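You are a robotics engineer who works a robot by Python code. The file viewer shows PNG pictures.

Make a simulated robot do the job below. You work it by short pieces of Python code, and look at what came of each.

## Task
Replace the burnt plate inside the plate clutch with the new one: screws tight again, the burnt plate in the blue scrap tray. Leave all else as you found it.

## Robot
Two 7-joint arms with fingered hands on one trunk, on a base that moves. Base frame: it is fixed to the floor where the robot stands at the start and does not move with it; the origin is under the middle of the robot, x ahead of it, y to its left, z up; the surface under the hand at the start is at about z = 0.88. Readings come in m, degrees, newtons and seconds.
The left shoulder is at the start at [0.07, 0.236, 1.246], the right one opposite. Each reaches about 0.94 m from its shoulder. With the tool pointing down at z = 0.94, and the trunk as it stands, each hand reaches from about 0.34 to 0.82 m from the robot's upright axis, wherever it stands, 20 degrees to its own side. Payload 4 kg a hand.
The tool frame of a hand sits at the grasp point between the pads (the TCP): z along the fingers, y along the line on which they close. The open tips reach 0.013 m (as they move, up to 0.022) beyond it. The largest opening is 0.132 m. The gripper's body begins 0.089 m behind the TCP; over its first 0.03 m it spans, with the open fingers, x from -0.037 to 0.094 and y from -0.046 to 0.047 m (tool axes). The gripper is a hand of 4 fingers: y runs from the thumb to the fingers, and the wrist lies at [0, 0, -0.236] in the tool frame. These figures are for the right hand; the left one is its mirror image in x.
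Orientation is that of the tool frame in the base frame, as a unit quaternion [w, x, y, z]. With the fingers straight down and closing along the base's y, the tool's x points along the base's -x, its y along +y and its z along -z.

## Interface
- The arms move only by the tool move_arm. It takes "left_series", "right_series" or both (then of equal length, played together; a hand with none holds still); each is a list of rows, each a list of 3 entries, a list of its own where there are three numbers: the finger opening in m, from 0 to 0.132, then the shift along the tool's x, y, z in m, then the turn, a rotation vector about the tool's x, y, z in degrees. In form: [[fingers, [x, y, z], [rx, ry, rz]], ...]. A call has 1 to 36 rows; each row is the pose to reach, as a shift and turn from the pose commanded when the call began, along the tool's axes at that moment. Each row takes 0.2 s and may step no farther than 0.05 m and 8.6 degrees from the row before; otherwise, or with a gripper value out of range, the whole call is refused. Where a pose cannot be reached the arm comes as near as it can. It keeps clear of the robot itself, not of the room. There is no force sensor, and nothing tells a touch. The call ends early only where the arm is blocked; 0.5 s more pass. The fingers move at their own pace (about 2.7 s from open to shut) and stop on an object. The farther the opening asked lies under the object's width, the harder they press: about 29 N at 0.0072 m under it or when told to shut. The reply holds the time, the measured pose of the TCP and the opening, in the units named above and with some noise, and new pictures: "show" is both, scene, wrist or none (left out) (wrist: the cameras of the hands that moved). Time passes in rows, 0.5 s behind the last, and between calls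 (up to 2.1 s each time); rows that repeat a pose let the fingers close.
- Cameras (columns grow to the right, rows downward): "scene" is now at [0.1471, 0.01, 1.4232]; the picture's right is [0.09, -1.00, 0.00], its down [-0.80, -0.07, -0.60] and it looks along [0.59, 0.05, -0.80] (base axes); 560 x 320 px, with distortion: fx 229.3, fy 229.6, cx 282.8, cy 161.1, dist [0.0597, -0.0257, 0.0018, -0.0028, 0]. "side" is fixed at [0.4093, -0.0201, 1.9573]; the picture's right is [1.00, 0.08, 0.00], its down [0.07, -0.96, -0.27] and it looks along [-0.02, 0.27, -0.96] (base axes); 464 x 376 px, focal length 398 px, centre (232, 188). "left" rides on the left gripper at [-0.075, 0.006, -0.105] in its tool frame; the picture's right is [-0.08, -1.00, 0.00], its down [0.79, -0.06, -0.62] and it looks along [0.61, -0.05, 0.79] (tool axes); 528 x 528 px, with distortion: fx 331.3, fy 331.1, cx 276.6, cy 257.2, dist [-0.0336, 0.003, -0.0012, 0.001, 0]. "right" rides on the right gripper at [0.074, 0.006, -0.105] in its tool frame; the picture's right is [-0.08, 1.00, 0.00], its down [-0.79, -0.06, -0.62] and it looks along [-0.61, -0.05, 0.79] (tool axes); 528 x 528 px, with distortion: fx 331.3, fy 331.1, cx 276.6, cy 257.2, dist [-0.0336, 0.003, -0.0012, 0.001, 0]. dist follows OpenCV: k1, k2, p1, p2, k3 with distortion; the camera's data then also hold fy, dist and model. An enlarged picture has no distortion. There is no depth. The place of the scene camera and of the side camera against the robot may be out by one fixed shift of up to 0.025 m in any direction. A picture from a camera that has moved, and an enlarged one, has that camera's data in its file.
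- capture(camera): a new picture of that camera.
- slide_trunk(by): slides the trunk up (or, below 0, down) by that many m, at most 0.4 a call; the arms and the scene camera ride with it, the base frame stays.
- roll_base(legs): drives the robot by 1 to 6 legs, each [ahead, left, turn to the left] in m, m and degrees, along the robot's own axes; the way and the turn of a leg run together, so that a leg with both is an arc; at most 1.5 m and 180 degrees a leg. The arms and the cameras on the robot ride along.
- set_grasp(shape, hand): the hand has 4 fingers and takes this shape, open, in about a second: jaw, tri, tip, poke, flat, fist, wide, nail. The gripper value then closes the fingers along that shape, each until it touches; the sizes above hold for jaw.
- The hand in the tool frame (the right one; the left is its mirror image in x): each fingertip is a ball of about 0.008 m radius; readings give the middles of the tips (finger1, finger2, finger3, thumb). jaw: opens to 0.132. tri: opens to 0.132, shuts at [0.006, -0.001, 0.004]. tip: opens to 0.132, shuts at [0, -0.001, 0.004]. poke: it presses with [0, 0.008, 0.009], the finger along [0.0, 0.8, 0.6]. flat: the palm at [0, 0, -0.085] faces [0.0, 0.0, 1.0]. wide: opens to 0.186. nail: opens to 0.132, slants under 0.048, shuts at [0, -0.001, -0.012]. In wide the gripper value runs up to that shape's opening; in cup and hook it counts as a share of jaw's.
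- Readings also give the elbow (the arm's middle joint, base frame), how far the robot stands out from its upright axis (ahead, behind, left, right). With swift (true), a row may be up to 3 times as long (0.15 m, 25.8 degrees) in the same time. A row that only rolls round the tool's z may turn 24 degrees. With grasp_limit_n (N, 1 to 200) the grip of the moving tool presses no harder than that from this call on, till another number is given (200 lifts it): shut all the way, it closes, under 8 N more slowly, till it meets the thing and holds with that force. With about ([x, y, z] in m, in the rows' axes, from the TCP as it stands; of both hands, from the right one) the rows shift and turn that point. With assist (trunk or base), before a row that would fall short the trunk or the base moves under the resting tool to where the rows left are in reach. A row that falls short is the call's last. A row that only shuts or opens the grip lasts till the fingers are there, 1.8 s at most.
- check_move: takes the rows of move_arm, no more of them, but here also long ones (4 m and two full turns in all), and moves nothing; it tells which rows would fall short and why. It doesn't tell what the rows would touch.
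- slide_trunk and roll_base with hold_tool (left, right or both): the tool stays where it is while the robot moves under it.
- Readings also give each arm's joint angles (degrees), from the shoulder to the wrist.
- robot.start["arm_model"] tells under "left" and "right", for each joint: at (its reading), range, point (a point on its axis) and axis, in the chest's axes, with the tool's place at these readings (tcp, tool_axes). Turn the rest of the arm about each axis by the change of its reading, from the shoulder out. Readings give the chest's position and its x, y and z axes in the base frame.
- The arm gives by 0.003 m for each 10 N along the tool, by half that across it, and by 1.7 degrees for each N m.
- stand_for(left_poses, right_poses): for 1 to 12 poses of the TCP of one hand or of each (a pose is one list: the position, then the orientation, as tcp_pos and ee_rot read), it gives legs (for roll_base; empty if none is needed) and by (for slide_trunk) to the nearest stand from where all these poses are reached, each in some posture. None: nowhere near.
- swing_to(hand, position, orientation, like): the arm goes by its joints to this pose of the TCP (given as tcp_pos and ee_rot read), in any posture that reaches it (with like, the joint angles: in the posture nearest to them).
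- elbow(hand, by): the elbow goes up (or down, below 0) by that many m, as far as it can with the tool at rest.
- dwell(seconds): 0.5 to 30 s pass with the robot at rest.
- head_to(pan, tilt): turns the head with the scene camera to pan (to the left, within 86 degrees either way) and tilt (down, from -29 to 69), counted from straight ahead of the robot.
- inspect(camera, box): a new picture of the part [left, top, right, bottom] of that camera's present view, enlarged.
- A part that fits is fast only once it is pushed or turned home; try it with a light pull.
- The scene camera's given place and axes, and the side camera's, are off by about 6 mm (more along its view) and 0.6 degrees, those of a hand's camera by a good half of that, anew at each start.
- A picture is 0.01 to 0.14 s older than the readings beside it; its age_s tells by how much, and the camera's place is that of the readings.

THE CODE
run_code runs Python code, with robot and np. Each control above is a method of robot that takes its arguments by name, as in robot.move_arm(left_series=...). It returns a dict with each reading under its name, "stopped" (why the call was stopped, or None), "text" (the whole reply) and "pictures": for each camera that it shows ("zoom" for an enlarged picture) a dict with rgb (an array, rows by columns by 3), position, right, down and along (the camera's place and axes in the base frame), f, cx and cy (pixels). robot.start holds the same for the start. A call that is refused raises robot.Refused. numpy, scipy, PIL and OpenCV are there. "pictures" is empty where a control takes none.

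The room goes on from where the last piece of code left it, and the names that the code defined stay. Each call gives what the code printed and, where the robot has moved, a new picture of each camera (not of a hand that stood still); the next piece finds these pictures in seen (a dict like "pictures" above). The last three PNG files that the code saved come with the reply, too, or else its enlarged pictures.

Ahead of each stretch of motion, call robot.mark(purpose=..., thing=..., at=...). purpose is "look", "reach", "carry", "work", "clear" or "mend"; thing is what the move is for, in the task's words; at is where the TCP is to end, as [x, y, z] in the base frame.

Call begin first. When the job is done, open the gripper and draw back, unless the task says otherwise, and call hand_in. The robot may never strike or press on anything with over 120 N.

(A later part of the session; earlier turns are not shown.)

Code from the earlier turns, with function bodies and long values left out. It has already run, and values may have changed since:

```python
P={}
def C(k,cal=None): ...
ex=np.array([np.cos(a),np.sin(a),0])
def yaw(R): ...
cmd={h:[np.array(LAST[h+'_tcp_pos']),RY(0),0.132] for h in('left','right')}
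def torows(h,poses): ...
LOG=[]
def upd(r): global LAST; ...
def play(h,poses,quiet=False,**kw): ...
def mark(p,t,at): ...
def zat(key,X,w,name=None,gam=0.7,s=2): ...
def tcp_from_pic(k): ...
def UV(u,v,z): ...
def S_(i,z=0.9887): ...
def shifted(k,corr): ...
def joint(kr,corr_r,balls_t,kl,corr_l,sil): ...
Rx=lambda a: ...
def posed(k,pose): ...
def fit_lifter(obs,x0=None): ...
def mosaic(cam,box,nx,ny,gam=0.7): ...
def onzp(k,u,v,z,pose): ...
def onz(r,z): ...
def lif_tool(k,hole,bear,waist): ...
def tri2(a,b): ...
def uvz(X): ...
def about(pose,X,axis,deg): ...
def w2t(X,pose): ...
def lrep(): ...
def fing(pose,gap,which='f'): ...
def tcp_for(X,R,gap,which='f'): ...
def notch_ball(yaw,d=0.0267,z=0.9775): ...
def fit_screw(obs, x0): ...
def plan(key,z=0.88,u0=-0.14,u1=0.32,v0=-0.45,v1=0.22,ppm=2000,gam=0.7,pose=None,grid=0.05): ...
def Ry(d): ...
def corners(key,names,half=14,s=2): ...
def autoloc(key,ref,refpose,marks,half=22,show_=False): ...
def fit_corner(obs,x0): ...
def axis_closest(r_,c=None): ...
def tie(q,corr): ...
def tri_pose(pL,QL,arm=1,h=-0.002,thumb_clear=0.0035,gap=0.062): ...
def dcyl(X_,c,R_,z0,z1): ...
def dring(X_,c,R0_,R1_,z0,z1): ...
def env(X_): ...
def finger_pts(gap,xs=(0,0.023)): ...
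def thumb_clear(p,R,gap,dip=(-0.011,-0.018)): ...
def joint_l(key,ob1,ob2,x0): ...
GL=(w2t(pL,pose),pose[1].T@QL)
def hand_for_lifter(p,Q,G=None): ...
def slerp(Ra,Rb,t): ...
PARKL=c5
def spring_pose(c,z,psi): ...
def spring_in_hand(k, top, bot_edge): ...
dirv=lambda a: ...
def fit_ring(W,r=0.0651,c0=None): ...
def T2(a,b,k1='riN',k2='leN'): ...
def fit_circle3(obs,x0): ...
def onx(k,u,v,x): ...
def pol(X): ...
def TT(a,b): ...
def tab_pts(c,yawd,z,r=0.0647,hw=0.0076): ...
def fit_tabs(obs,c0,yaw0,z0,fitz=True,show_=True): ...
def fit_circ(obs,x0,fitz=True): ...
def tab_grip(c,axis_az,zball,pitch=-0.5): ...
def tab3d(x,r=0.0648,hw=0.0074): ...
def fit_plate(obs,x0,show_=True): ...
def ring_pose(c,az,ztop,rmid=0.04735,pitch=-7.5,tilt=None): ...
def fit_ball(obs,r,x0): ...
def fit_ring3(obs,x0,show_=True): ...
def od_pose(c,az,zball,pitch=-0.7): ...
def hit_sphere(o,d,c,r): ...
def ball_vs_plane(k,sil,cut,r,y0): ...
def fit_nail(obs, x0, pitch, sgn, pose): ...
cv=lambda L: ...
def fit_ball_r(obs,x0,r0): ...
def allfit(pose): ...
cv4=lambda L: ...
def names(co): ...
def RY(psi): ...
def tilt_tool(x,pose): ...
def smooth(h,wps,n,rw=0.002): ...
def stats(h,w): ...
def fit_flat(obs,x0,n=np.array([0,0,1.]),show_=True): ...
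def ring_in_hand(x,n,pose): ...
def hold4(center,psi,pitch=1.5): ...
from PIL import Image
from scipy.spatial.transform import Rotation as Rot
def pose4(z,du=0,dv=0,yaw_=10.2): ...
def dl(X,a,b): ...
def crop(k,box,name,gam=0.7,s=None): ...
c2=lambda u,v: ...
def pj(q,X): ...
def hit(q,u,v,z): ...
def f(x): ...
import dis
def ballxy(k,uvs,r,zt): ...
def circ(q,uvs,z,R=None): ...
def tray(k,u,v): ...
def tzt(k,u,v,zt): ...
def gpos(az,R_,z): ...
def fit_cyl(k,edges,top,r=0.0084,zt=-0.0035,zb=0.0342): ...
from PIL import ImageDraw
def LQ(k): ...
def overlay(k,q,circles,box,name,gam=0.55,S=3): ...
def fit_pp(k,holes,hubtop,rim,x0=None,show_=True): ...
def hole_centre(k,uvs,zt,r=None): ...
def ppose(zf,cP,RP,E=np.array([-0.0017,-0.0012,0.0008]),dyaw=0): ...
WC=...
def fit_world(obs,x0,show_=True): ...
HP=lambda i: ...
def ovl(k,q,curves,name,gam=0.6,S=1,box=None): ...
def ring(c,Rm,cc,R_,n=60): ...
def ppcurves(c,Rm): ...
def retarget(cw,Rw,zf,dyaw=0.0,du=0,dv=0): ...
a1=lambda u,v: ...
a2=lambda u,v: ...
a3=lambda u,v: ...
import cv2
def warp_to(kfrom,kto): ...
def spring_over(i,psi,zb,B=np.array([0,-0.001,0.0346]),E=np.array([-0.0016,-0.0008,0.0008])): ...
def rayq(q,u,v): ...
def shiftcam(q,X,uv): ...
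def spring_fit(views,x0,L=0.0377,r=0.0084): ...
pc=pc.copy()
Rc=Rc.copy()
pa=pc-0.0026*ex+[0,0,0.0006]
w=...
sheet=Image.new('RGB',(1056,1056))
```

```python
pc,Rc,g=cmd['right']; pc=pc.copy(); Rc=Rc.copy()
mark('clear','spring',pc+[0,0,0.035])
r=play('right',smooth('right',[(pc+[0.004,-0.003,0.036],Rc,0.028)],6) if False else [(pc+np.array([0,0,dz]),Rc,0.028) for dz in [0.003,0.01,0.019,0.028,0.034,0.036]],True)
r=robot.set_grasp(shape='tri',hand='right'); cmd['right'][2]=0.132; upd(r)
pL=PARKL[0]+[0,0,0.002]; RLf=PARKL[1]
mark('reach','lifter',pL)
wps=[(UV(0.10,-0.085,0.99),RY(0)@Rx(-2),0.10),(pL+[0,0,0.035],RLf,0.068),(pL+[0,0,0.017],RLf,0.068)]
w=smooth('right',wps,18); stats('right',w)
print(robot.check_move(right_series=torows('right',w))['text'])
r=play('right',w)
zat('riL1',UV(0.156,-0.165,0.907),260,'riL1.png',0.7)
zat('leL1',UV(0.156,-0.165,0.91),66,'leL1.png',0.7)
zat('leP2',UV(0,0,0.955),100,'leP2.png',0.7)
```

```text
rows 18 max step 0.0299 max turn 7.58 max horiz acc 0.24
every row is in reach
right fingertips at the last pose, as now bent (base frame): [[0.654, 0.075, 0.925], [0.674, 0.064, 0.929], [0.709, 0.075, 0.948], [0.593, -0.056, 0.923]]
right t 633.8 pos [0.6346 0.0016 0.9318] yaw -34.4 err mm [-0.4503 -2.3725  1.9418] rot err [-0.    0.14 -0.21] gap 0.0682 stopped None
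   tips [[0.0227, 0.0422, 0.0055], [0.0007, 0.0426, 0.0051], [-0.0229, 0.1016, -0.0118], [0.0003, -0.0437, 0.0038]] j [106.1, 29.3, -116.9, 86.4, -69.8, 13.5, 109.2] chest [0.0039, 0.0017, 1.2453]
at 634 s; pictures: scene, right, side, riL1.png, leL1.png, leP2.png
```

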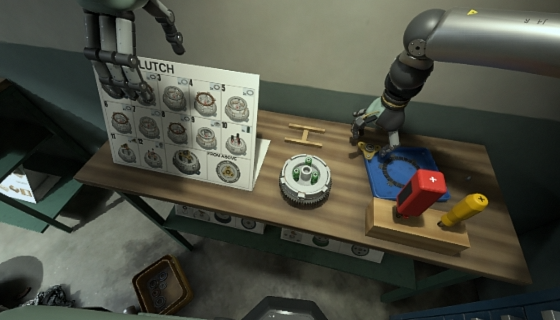

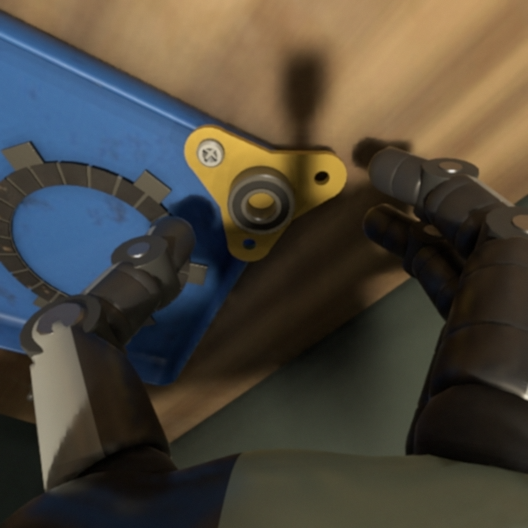

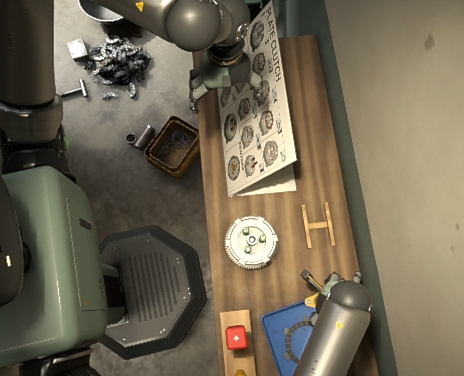

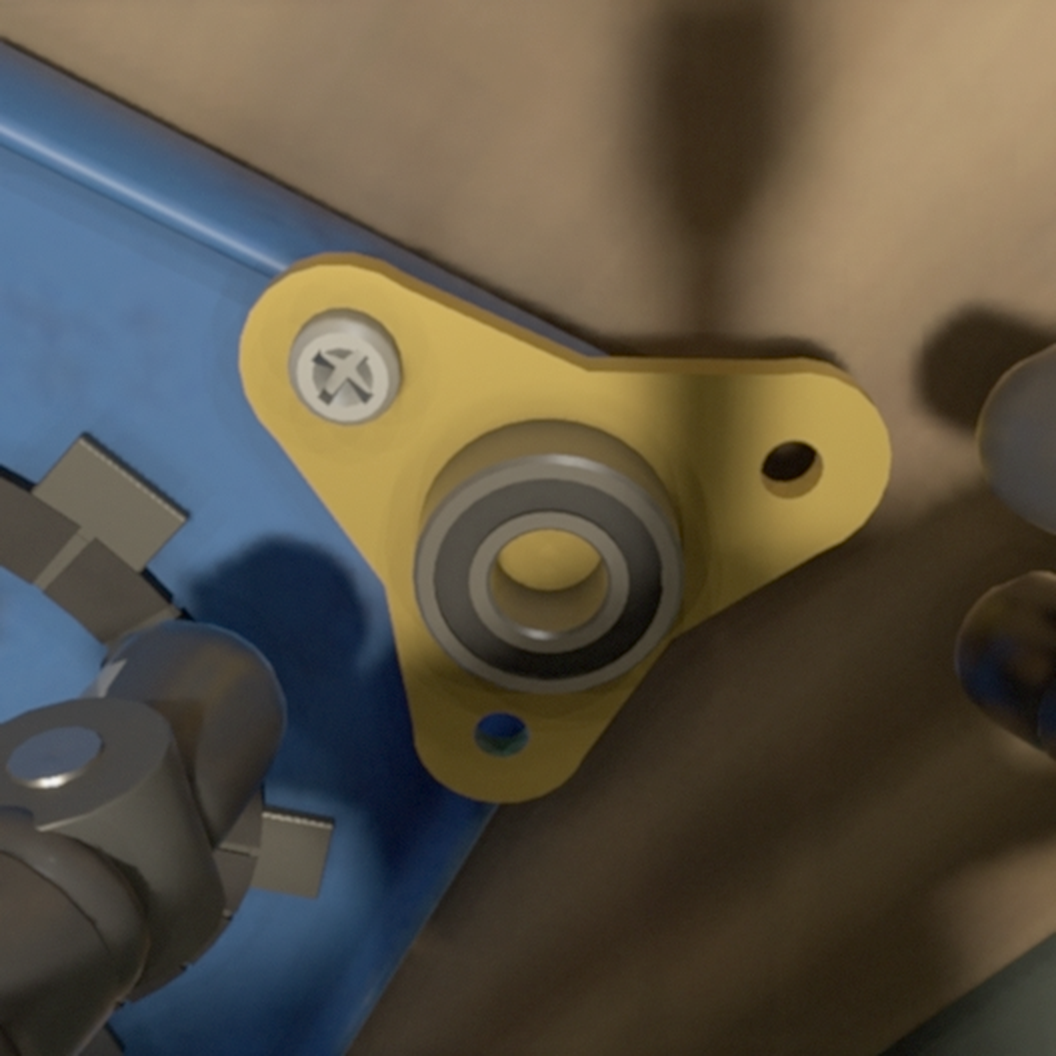

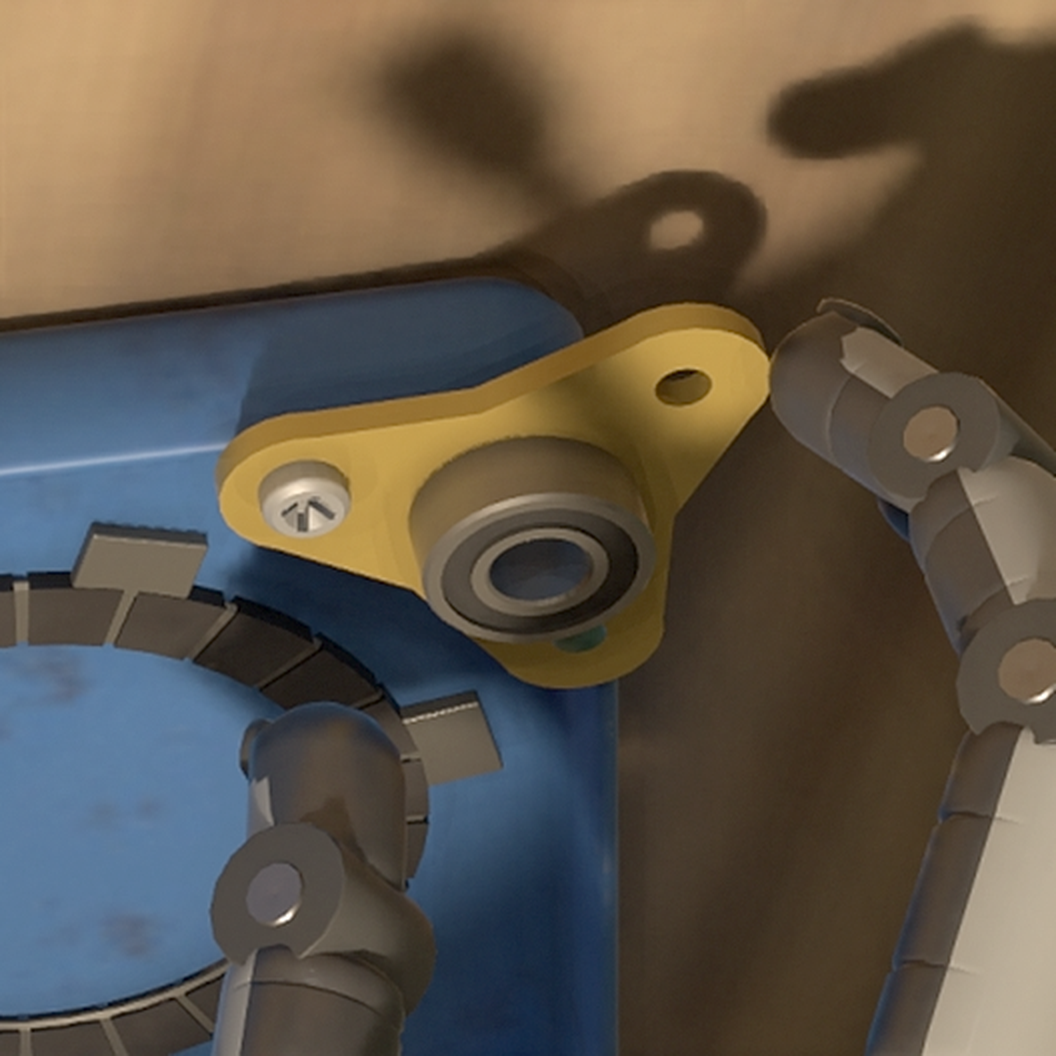

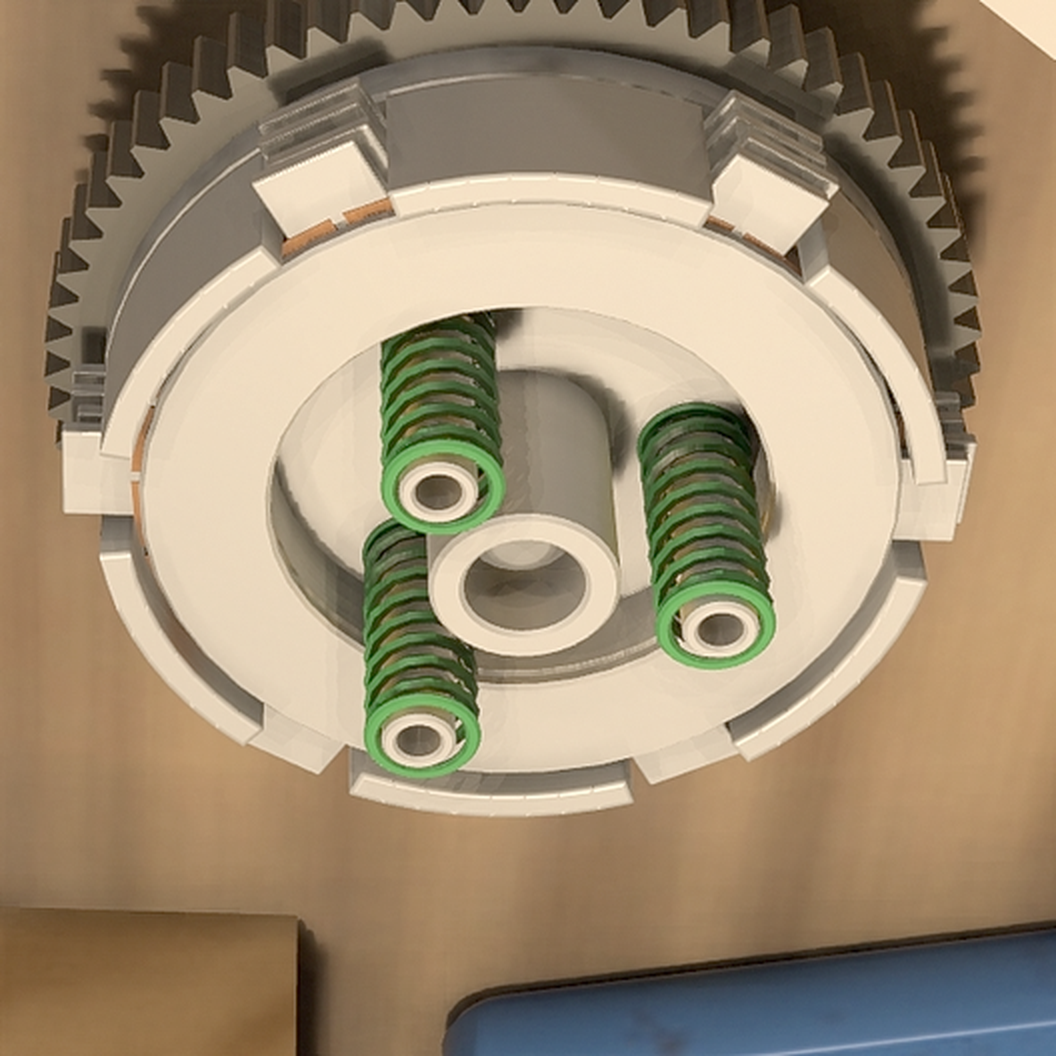

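```python
def lif_obs(q,d,wt=1):
    M={'h0':HP(0),'h1':HP(1),'h2':HP(2),'b':np.array([0,0,0.010]),'s2':HP(2)+[0,0,0.0044],'n01':0.0185*dirv(60),'n12':0.0185*dirv(180),'n20':0.0185*dirv(300)}
    return [('pt',q,M[k],uv,wt) for k,uv in d.items()]
q=C('riL1'); pose=tcp_from_pic('riL1')
xl,(cl,Rl)=fit_world(lif_obs(q,dict(h1=(792,469),h0=(502,735),b=(549,574),s2=(343,376),n12=(588,371),n20=(386,585))),[*UV(0.156,-0.165,0.907),0,0,-64])
Ql=Rl@Rot.from_euler('z',-10,degrees=True).as_matrix()
print('in tool',w2t(cl,pose)*1000, Rot.from_matrix(GL[1].T@(pose[1].T@Ql)).as_rotvec(degrees=True))
ph,Rh=hand_for_lifter(cl,Rot.from_euler('z',xl[5],degrees=True).as_matrix())
E=pose[0]-cmd['right'][0]; print('E',E,'target cmd',ph-E,PARKL[0],yaw(Rh))
for nm,Xm in [('h1',HP(1)),('n20',0.0185*dirv(300))]:
    print(nm,(GL[0]+GL[1]@Rot.from_euler('z',10,degrees=True).as_matrix()@(Xm-[0,0,0.002]))*1000)
```

```text
centre [ 157.5 -163.9  907.3] tilt [-1.38 -3.07] yaw -62.9 res [-0.1 -1.6 -2.1  2.5 -1.6  2.2  0.8  1.9  0.4 -1.8  2.5 -5.6]
in tool [ 7.2561 -7.3849 23.1566] [ 2.2832 -2.6016 -0.7616]
E [-0.0016 -0.0008  0.001 ] target cmd [0.6346 0.0046 0.9081] [0.6351 0.004  0.9109] -35.20676829947448
h1 [11.8983 19.3776  4.4585]
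n20 [  2.1902 -24.933    2.5934]
at 634 s; pictures: none, as the robot has not moved
```

```python
pa=ph-E+[0,0,0.0002]
mark('reach','lifter',pa)
r=play('right',smooth('right',[(pa+[0,0,0.008],Rh,0.06),(pa,Rh,0.056)],6))
zat('riL2',UV(0.156,-0.165,0.907),300,'riL2.png',0.7)
zat('leL2',UV(0.156,-0.165,0.91),66,'leL2.png',0.7)
```

```text
right t 635.7 pos [0.6324 0.005  0.91  ] yaw -35.3 err mm [-2.1747  0.4171  1.7338] rot err [-0.09 -0.17 -0.05] gap 0.0556 stopped None
   tips [[0.0233, 0.0363, 0.005], [-0.0003, 0.0361, 0.0051], [-0.0228, 0.1027, -0.0118], [-0.0001, -0.0368, 0.0039]] j [103.7, 28.9, -117.0, 85.9, -68.3, 11.4, 110.3] chest [0.0039, 0.0017, 1.2453]
at 636 s; pictures: scene, right, side, riL2.png, leL2.png
```

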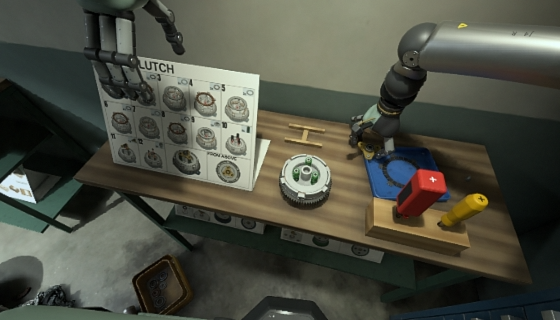

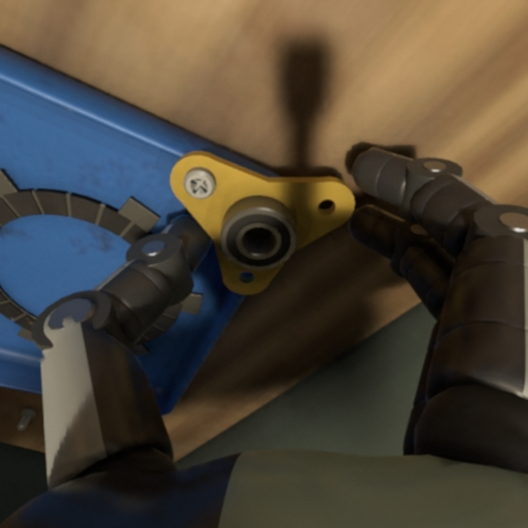

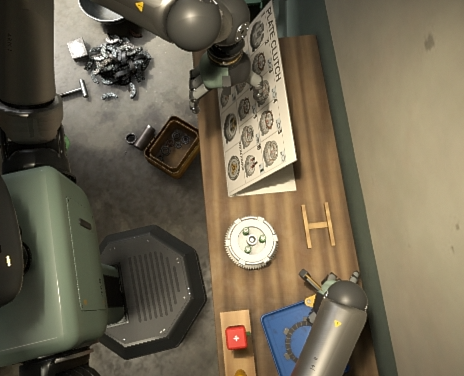

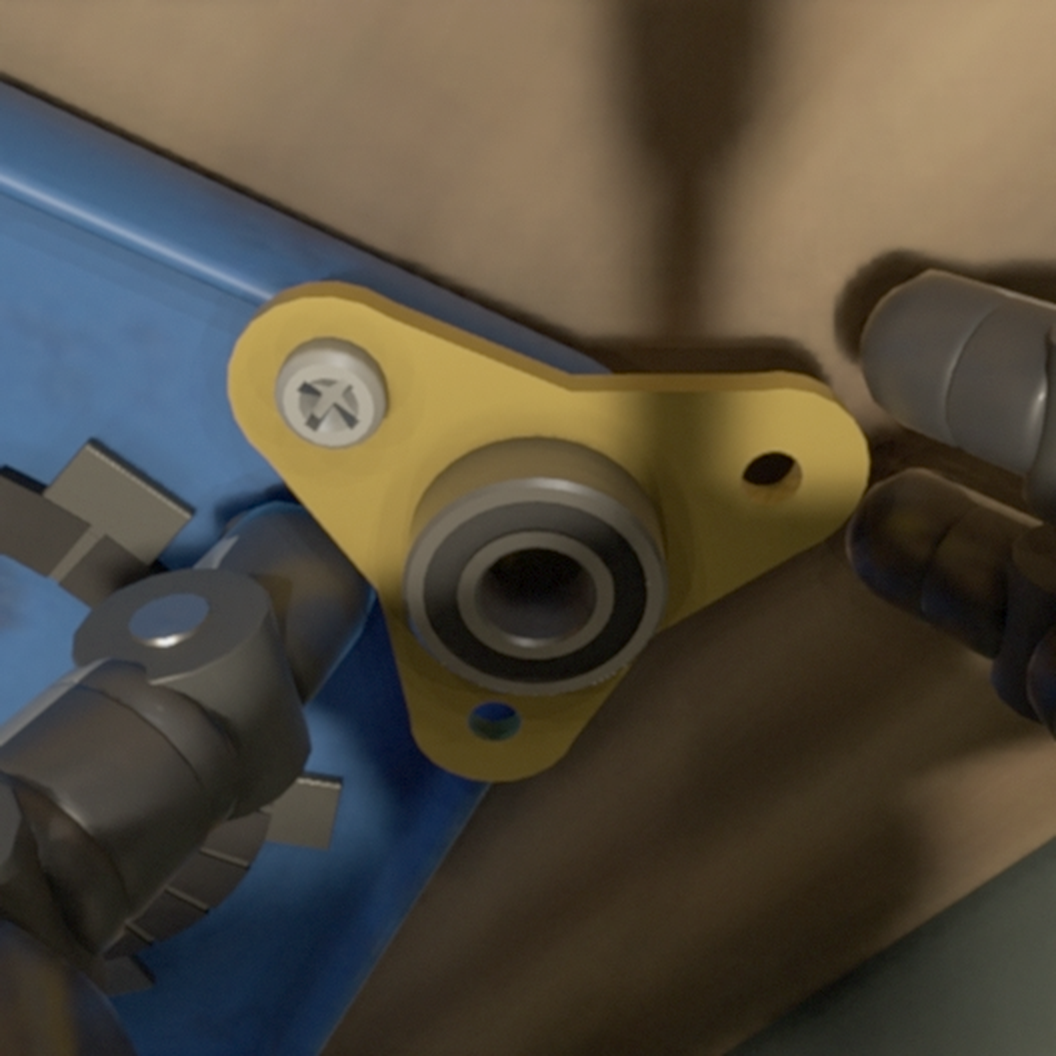

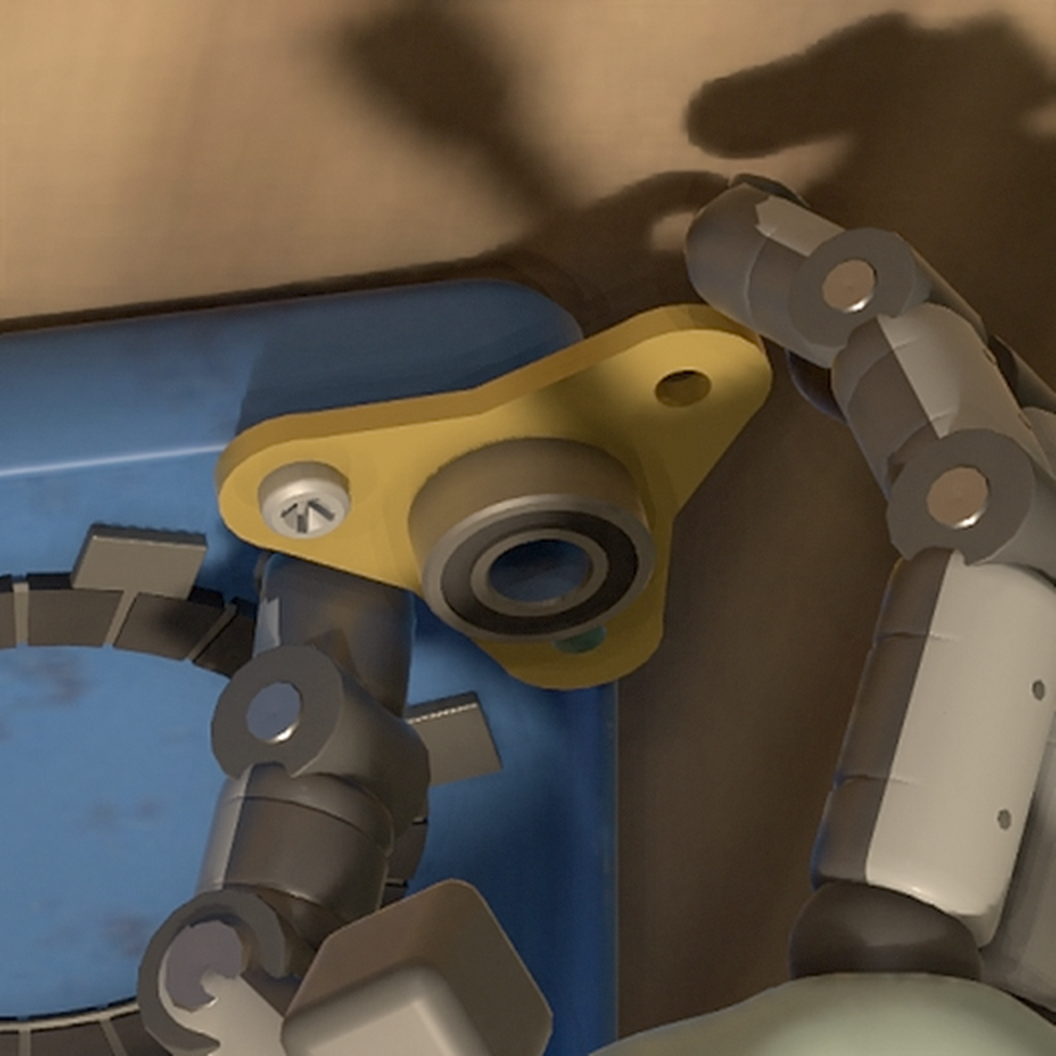

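```python
def toolcam(k):
    q=C(k); pose=tcp_from_pic(k); Rt=pose[1].T
    return dict(q,position=w2t(q['position'],pose),right=Rt@q['right'],down=Rt@q['down'],along=Rt@q['along'])
def warp_tool(kfrom,kto):
    a=toolcam(kfrom); b=toolcam(kto)
    K=lambda q:np.array([[q['f'],0,q['cx']],[0,q['f'],q['cy']],[0,0,1]]); Rq=lambda q:np.stack([q['right'],q['down'],q['along']])
    S2=np.array([[2,0,0.5],[0,2,0.5],[0,0,1]])
    H=S2@K(b)@Rq(b)@Rq(a).T@np.linalg.inv(K(a))
    return cv2.warpPerspective(P[kfrom]['rgb'],H,(1056,1056),flags=cv2.INTER_CUBIC)
Image.fromarray((255*(warp_tool('ri_i2','riL2')/255.)**0.7).astype(np.uint8)).save('old.png')
q=C('riL2'); pose=tcp_from_pic('riL2')
xl,(cl,Rl)=fit_world(lif_obs(q,dict(h1=(773,477),h0=(495,721),b=(536,595),s2=(329,404),n12=(568,389),n20=(377,592))),[*UV(0.156,-0.165,0.907),0,0,-64])
Ql=Rl@Rot.from_euler('z',-10,degrees=True).as_matrix()
print('in tool',w2t(cl,pose)*1000, Rot.from_matrix(GL[1].T@(pose[1].T@Ql)).as_rotvec(degrees=True))
```

```text
centre [ 156.1 -164.5  909.9] tilt [-0.75 -1.45] yaw -62.89 res [ 0.2 -1.1 -2.3  2.7 -1.1 -1.7 -1.5  4.6  3.4  0.7  3.  -5.9]
in tool [ 5.5316 -7.6757  0.6261] [ 0.846  -1.2357  0.0904]
at 636 s; pictures: old.png
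```

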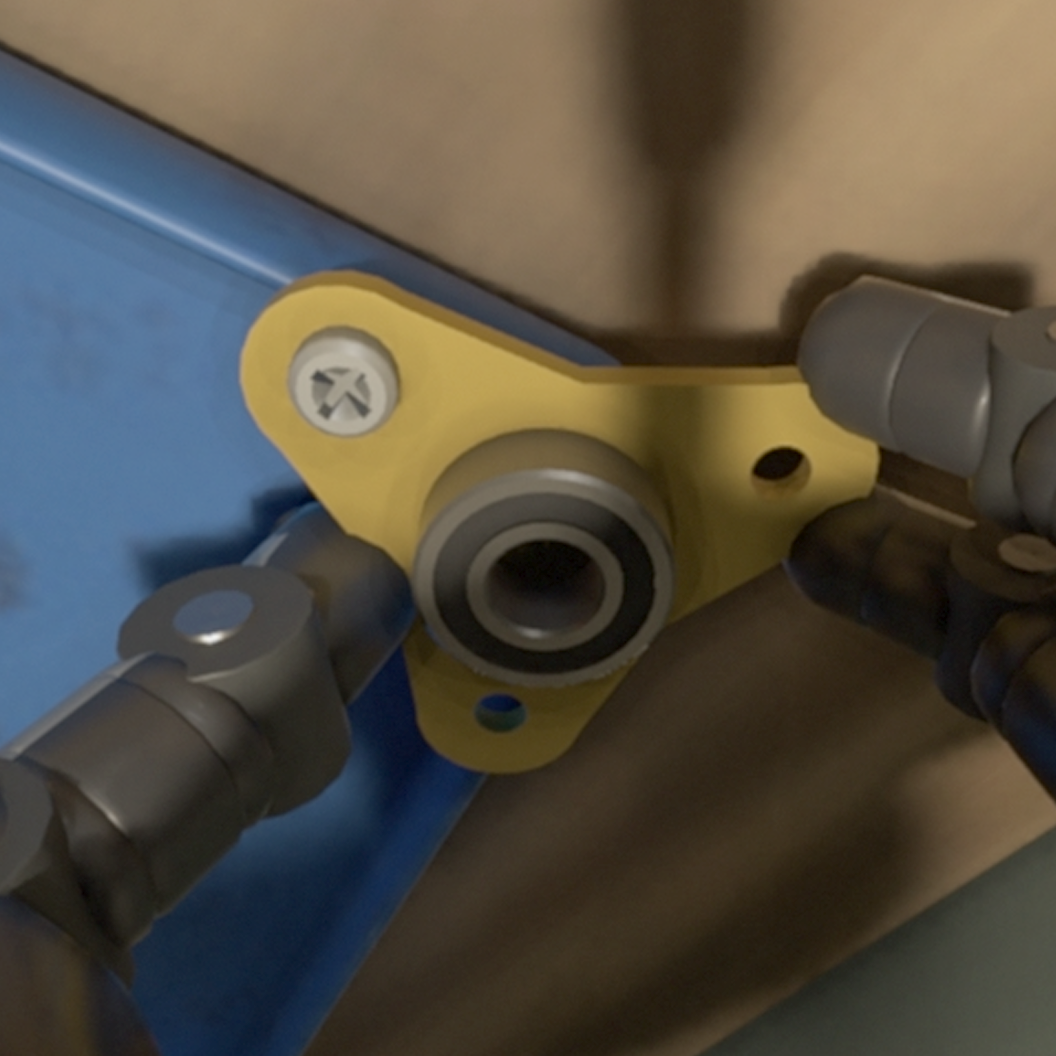

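```python
pc,Rc,g=cmd['right']; pc=pc.copy(); Rc=Rc.copy()
pa=pc+Rc@np.array([-0.0005,-0.0008,-0.0005])
r=play('right',[(pa,Rc,0.056)]+[(pa,Rc,0.036)]*5,True,grasp_limit_n=6)
mark('carry','lifter',UV(0,0,0.981))
r=play('right',[(pa+[0,0,dz],Rc,0.036) for dz in [0.001,0.004,0.009,0.015,0.019,0.02]])
zat('riL3',cmd['right'][0]+Rc@np.array([0.005,-0.005,0.001]),300,'riL3.png',0.7)
zat('leL3',UV(0.156,-0.165,0.925),66,'leL3.png',0.7)
```

```text
right t 639.1 pos [0.633  0.0047 0.9303] yaw -35.3 err mm [-1.5027  1.0727  1.563 ] rot err [-0.09 -0.17 -0.05] gap 0.0461 stopped None
   tips [[0.0225, 0.0319, 0.0047], [0.0, 0.0297, 0.0046], [-0.0225, 0.086, 0.0011], [0.0011, -0.0328, 0.0029]] j [105.5, 29.4, -116.0, 86.6, -70.3, 12.5, 110.3] chest [0.004, 0.0017, 1.2453]
at 639 s; pictures: scene, right, side, riL3.png, leL3.png
```

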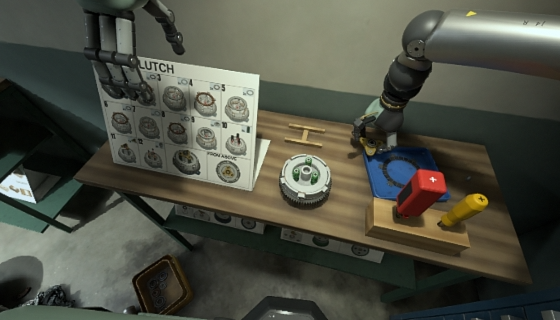

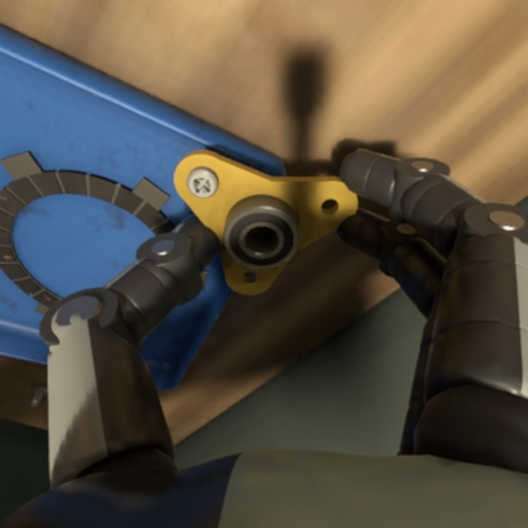

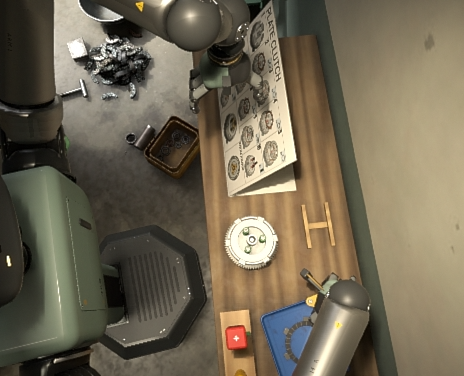

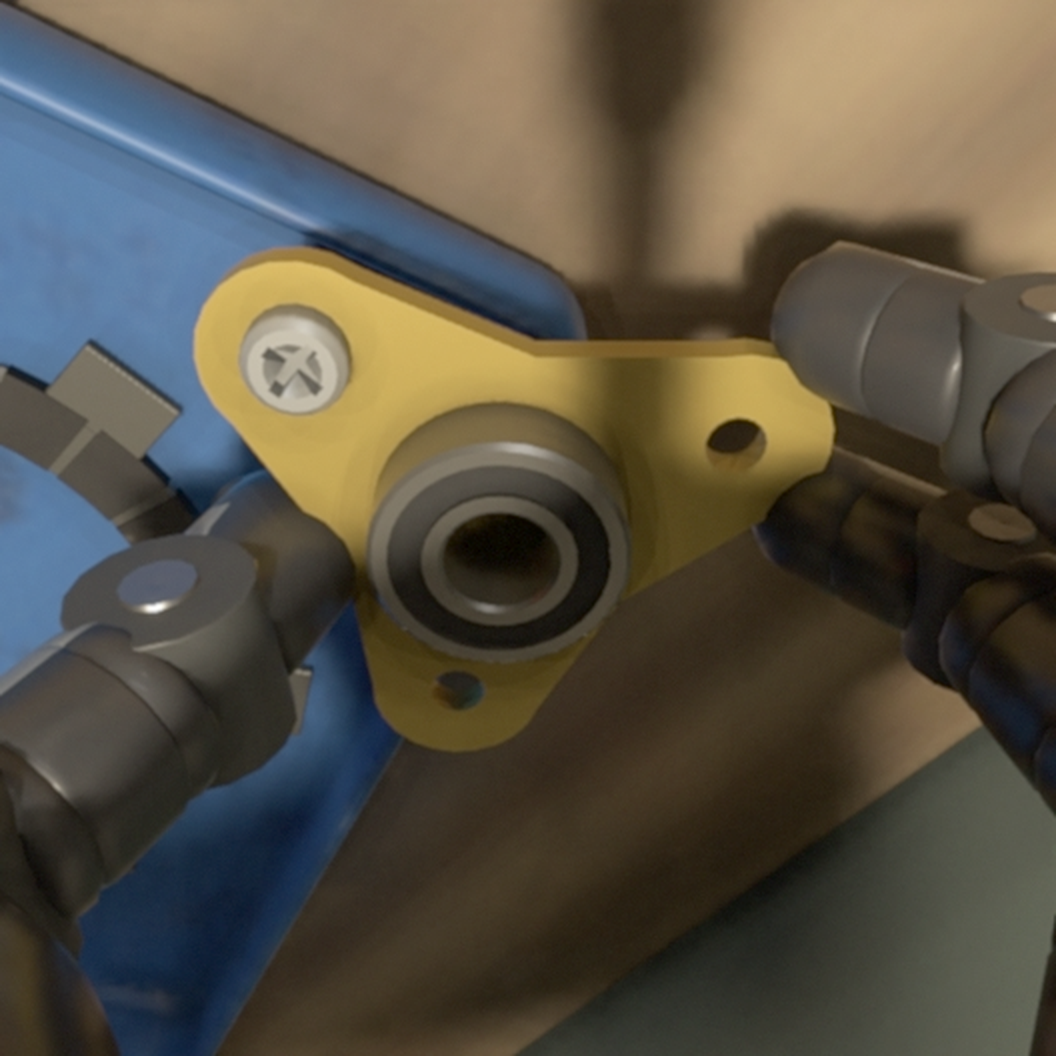

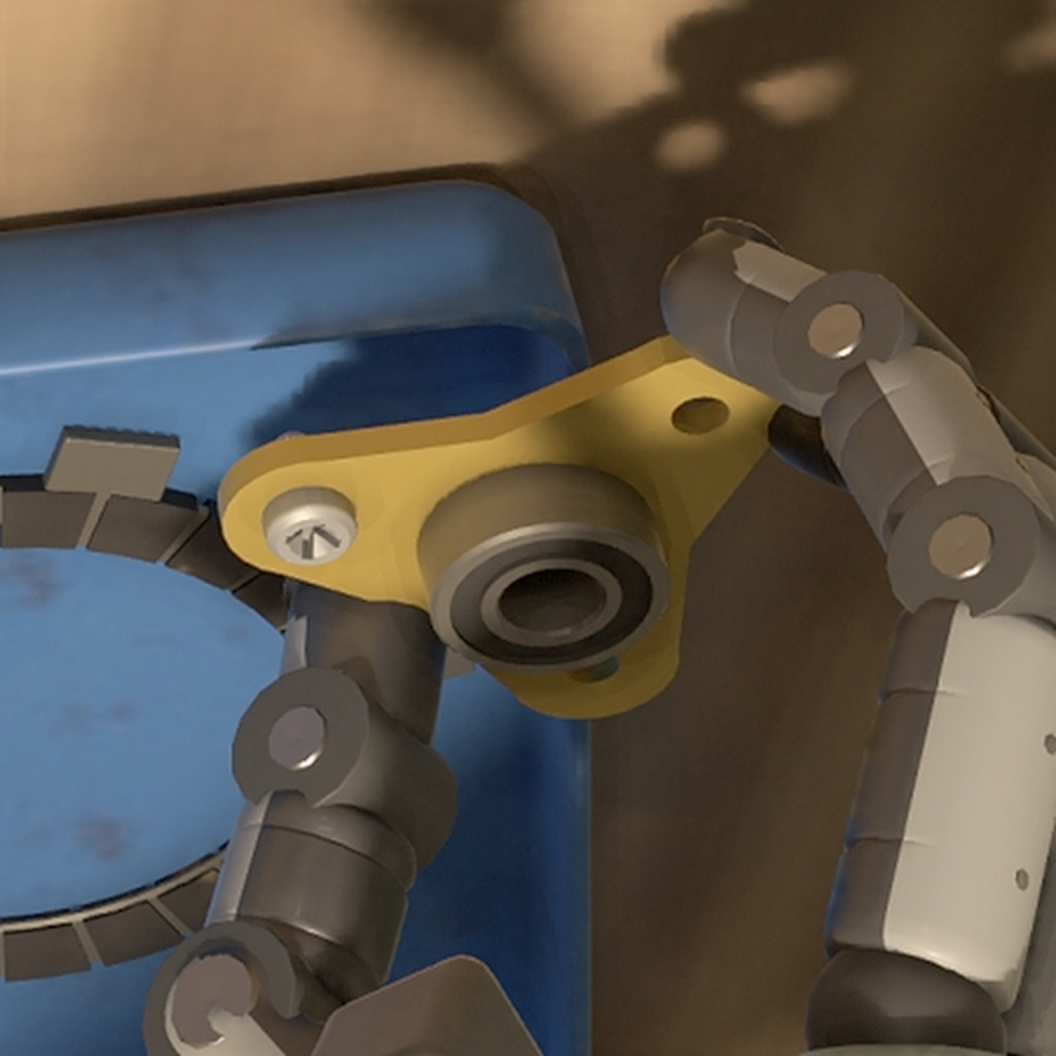

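```python
q=C('riL3'); pose=tcp_from_pic('riL3')
xl,(cl,Rl)=fit_world(lif_obs(q,dict(h1=(737,445),h0=(459,690),b=(500,562),s2=(295,370),n12=(535,355))),[*UV(0.156,-0.165,0.928),0,0,-64])
Ql=Rl@Rot.from_euler('z',-10,degrees=True).as_matrix()
print('in tool',w2t(cl,pose)*1000, Rot.from_matrix(GL[1].T@(pose[1].T@Ql)).as_rotvec(degrees=True))
pc,Rc,g=cmd['right']; pc=pc.copy(); Rc=Rc.copy()
dyaw=120-xl[5]; print(dyaw)
cin=w2t(cl,pose)
Rend=Rot.from_euler('z',dyaw,degrees=True).as_matrix()@Rc
pend=UV(0,0,0.9925)-Rend@cin-np.array([-0.0015,-0.0005,0.0008])
from scipy.interpolate import PchipInterpolator
def trap(n,a=0.25):
    t=(np.arange(1,n+1)-0.5)/n; v=np.minimum(1,np.minimum(t,1-t)/a); v=np.sin(v*np.pi/2)**2; return np.cumsum(v)/v.sum()
n=33; s=trap(n,0.2)
K=np.array([pc,pc+[0,0,0.025],UV(0.135,-0.13,0.99),UV(0.085,-0.075,1.003),UV(0.03,-0.02,1.004),pend+[0,0,0.005],pend])
pos=PchipInterpolator([0,0.08,0.28,0.5,0.75,0.94,1],K)
w=[(pos(x),Rot.from_euler('z',dyaw*x,degrees=True).as_matrix()@Rc,0.036) for x in s]
stats('right',w); print(robot.check_move(right_series=torows('right',w))['text'])
for p,R,g in w[::3]: print(uvz(p).round(0),round(yaw(R)),end=' | ')
```

```text
centre [ 156.8 -163.8  927.1] tilt [ 0.29 -3.46] yaw -62.51 res [ 1.1 -0.7 -0.6  0.3 -2.4 -4.4 -0.1  1.7  1.4  0.9]
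in tool [ 5.105  -6.4395  1.7178] [ 3.0682 -1.2843  0.5029]
182.51430315109582
rows 33 max step 0.0137 max turn 6.91 max horiz acc 0.12
right hand would fall short: row 31, 32, 33 (row 31: joint 5, 7 at its end (1 is at the shoulder); short by 0.001 m and 153.0 degrees; another posture of the arm reaches the last pose; with assist the robot looks for a place from which the rows are in reach)
right fingertips at the last pose, as now bent (base frame): [[0.435, 0.094, 0.991], [0.417, 0.109, 0.991], [0.367, 0.074, 0.998], [0.451, 0.162, 0.99]]
[ 168. -164.  929.] -35 | [ 168. -164.  942.] -28 | [ 163. -159.  968.] -10 | [ 140. -136.  987.] 11 | [ 116. -109.  997.] 32 | [  89.  -80. 1003.] 53 | [  64.  -52. 1004.] 73 | [  39.  -26. 1004.] 94 | [  12.  -10. 1003.] 115 | [ -6.  -1. 999.] 135 | [ -6.  -1. 994.] 146 |
at 639 s; pictures: scene, side
```

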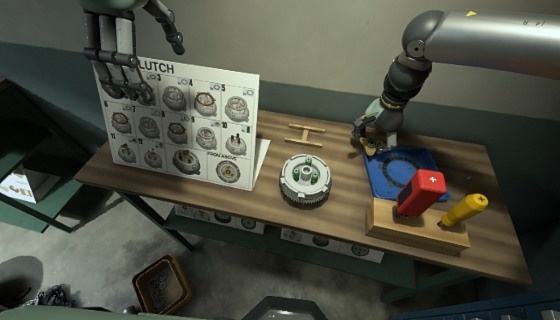

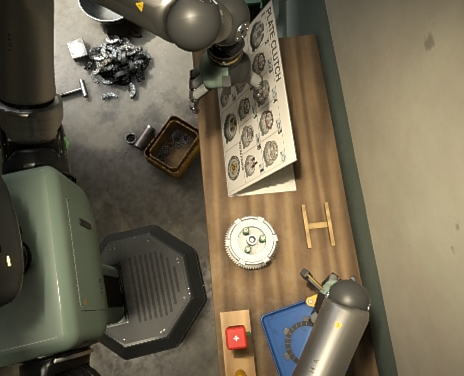

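```python
import time, inspect
print(len(w), np.round(cmd['right'][0],4), cmd['right'][2], yaw(cmd['right'][1]) if callable(yaw) else None)
for i in [0,5,10,16,20,25,30,32]:
    print(i, np.round(uvz(w[i][0]),1), np.round(yaw(w[i][1]),1), w[i][2])
```

```text
33 [0.6345 0.0036 0.9287] 0.036 -35.206768299474476
0 [ 168.  -163.8  928.9] -35.1 0.036
5 [ 167.3 -163.1  959. ] -16.5 0.036
10 [ 132.7 -127.6  991. ] 18.0 0.036
16 [  80.8  -70.5 1003.1] 59.5 0.036
20 [  47.   -34.  1003.9] 87.2 0.036
25 [   3.5   -5.7 1002. ] 121.7 0.036
30 [ -6.5  -1.  994.3] 146.4 0.036
32 [ -6.5  -1.  993.8] 147.3 0.036
at 639 s; pictures: none, as the robot has not moved
```

```python
def torows(h,poses):
    p0,Rc,_=cmd[h]; out=[]; prev=np.zeros(3)
    for p,R,g in poses:
        rv=Rot.from_matrix(Rc.T@R).as_rotvec(degrees=True); a=np.linalg.norm(rv)
        if a>90:
            alt=rv/a*(a-360)
            if np.linalg.norm(alt-prev)<np.linalg.norm(rv-prev): rv=alt
        prev=rv
        out.append([float(np.clip(g,0,0.186)),[float(v) for v in Rc.T@(p-p0)],[float(v) for v in rv]])
    return out
rows=torows('right',w); print(rows[-4:])
print(robot.check_move(right_series=rows)['text'])
print(stats('right',w))
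```

```text
[[0.036, [0.2374134422926153, -0.00604670634835647, -0.0707880405927743], [-2.8026338825561097, 8.156601381463014, -179.1933063502386]], [0.036, [0.23743168675682777, -0.006099803837445494, -0.06962153579699239], [-2.8365632416868314, 8.255347157456198, -181.36266356911068]], [0.036, [0.23743874086621947, -0.006120333653618581, -0.06917051392320331], [-2.8497524271560444, 8.293732095670263, -182.20594665614]], [0.036, [0.23743954856472382, -0.0061226843262402585, -0.06911887172818534], [-2.8512745635145964, 8.298162021249276, -182.30326819660323]]]
every row is in reach
right fingertips at the last pose, as now bent (base frame): [[0.435, 0.094, 0.991], [0.417, 0.109, 0.991], [0.367, 0.074, 0.998], [0.451, 0.162, 0.99]]
rows 33 max step 0.0137 max turn 6.91 max horiz acc 0.12
None
at 639 s; pictures: scene, side
```

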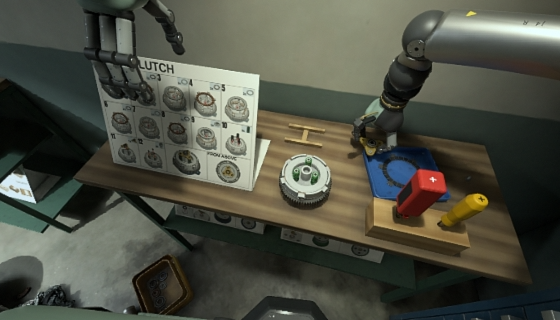

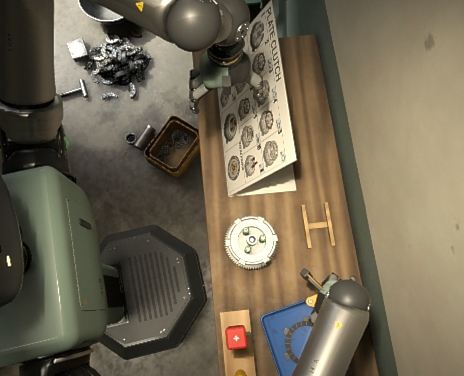

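```python
mark('carry','lifter plate',w[-1][0])
r=play('right',w)
print(r['text'][:900])
```

```text
right t 646.4 pos [0.4335 0.1345 0.9944] yaw 147.0 err mm [-0.8965  0.8025  0.6117] rot err [-0.01  0.13 -0.31] gap 0.0462 stopped None
   tips [[0.0236, 0.0306, 0.005], [0.0, 0.0297, 0.0046], [-0.0225, 0.086, 0.0011], [0.0011, -0.0328, 0.0029]] j [126.5, 6.0, -122.9, 107.4, -53.0, 29.5, -29.4] chest [0.0037, 0.003, 1.2472]
time_s: 646.4
left_tcp_pos: [0.3595, 0.3856, 1.2275]
left_ee_rot: [0.002, 0.755, -0.656, 0.0]
left_finger_gap: 0.1094
left_shape: jaw
left_fingertips: [[-0.0233, 0.0626, 0.0057], [0.0001, 0.063, 0.0048], [0.023, 0.062, 0.0059], [-0.0002, -0.0649, 0.0034]]
left_joint angles: [-21.6, 146.1, 46.0, 106.0, -81.0, 50.7, -46.1]
left_elbow: [0.0653, 0.4511, 1.516]
right_tcp_pos: [0.4335, 0.1345, 0.9944]
right_ee_rot: [0.02, 0.958, -0.284, -0.015]
right_finger_gap: 0.0462
right_shape: tri
right_fingertips: [[0.0236, 0.0306, 0.005], [0.0, 0.0297, 0.0046], [-0.0225, 0.086, 0.0011], [0.0011, -0.0328, 0.0029]]
right_joint angles: [126.5, 6.0, -122.9, 107.4, -53.0, 29.5, -29.4]
right_elbow: [0.417, -0.1201, 1.4412]
right joints allow a turn about the tool's z of: [210.0, -150.0]
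trunk travel left (down, up): [-0.726, 0.214]
robot x, y, heading: [-0.0007, 0.0046, 17.9]
stands out: [0.54, 0.288, 0.495,
at 646 s; pictures: scene, right, side
```

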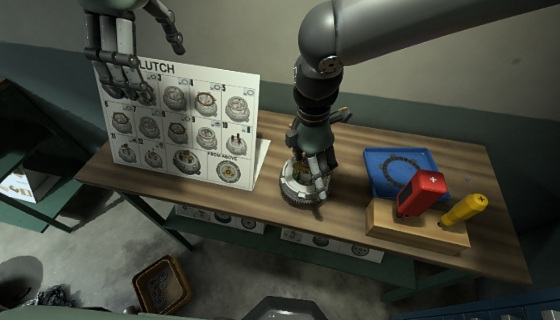

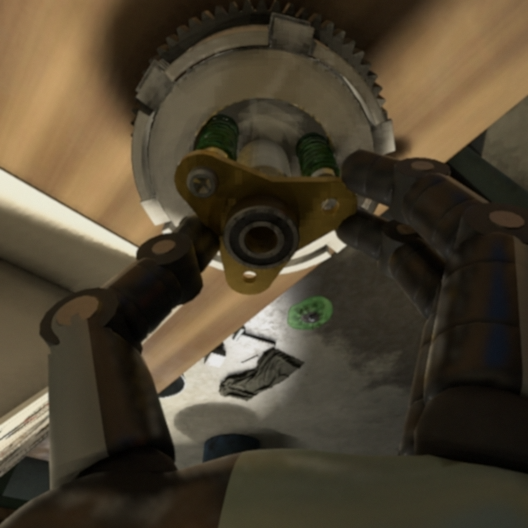

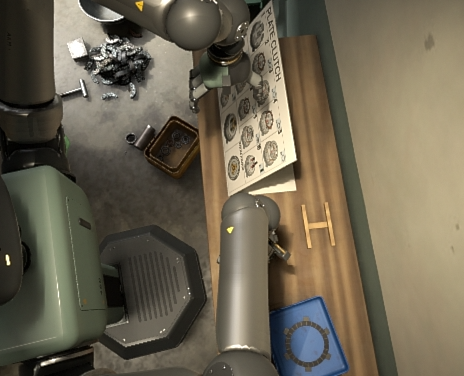

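```python
print(WC)
zat('ri_a1',UV(0,0,0.98),170,'a.png',0.6)
zat('le_a1',UV(0,0,0.98),90,'b.png',0.7)
zat('sc_a1',UV(0,0,0.98),55,'c.png',0.7)
```

```text
{'a': array([0.4094, 0.1878, 0.9536]), 'b': array([0.411 , 0.1836, 0.9536]), 'c': array([0.4518, 0.1911, 0.9536]), 'd': array([0.4518, 0.195 , 0.9536]), 'e': array([0.468 , 0.1852, 0.9536]), 'f': array([0.4697, 0.1884, 0.9536]), 'g': array([0.3978, 0.1716, 0.9536]), 'h': array([0.3954, 0.1756, 0.9536])}
at 646 s; pictures: a.png, b.png, c.png
```

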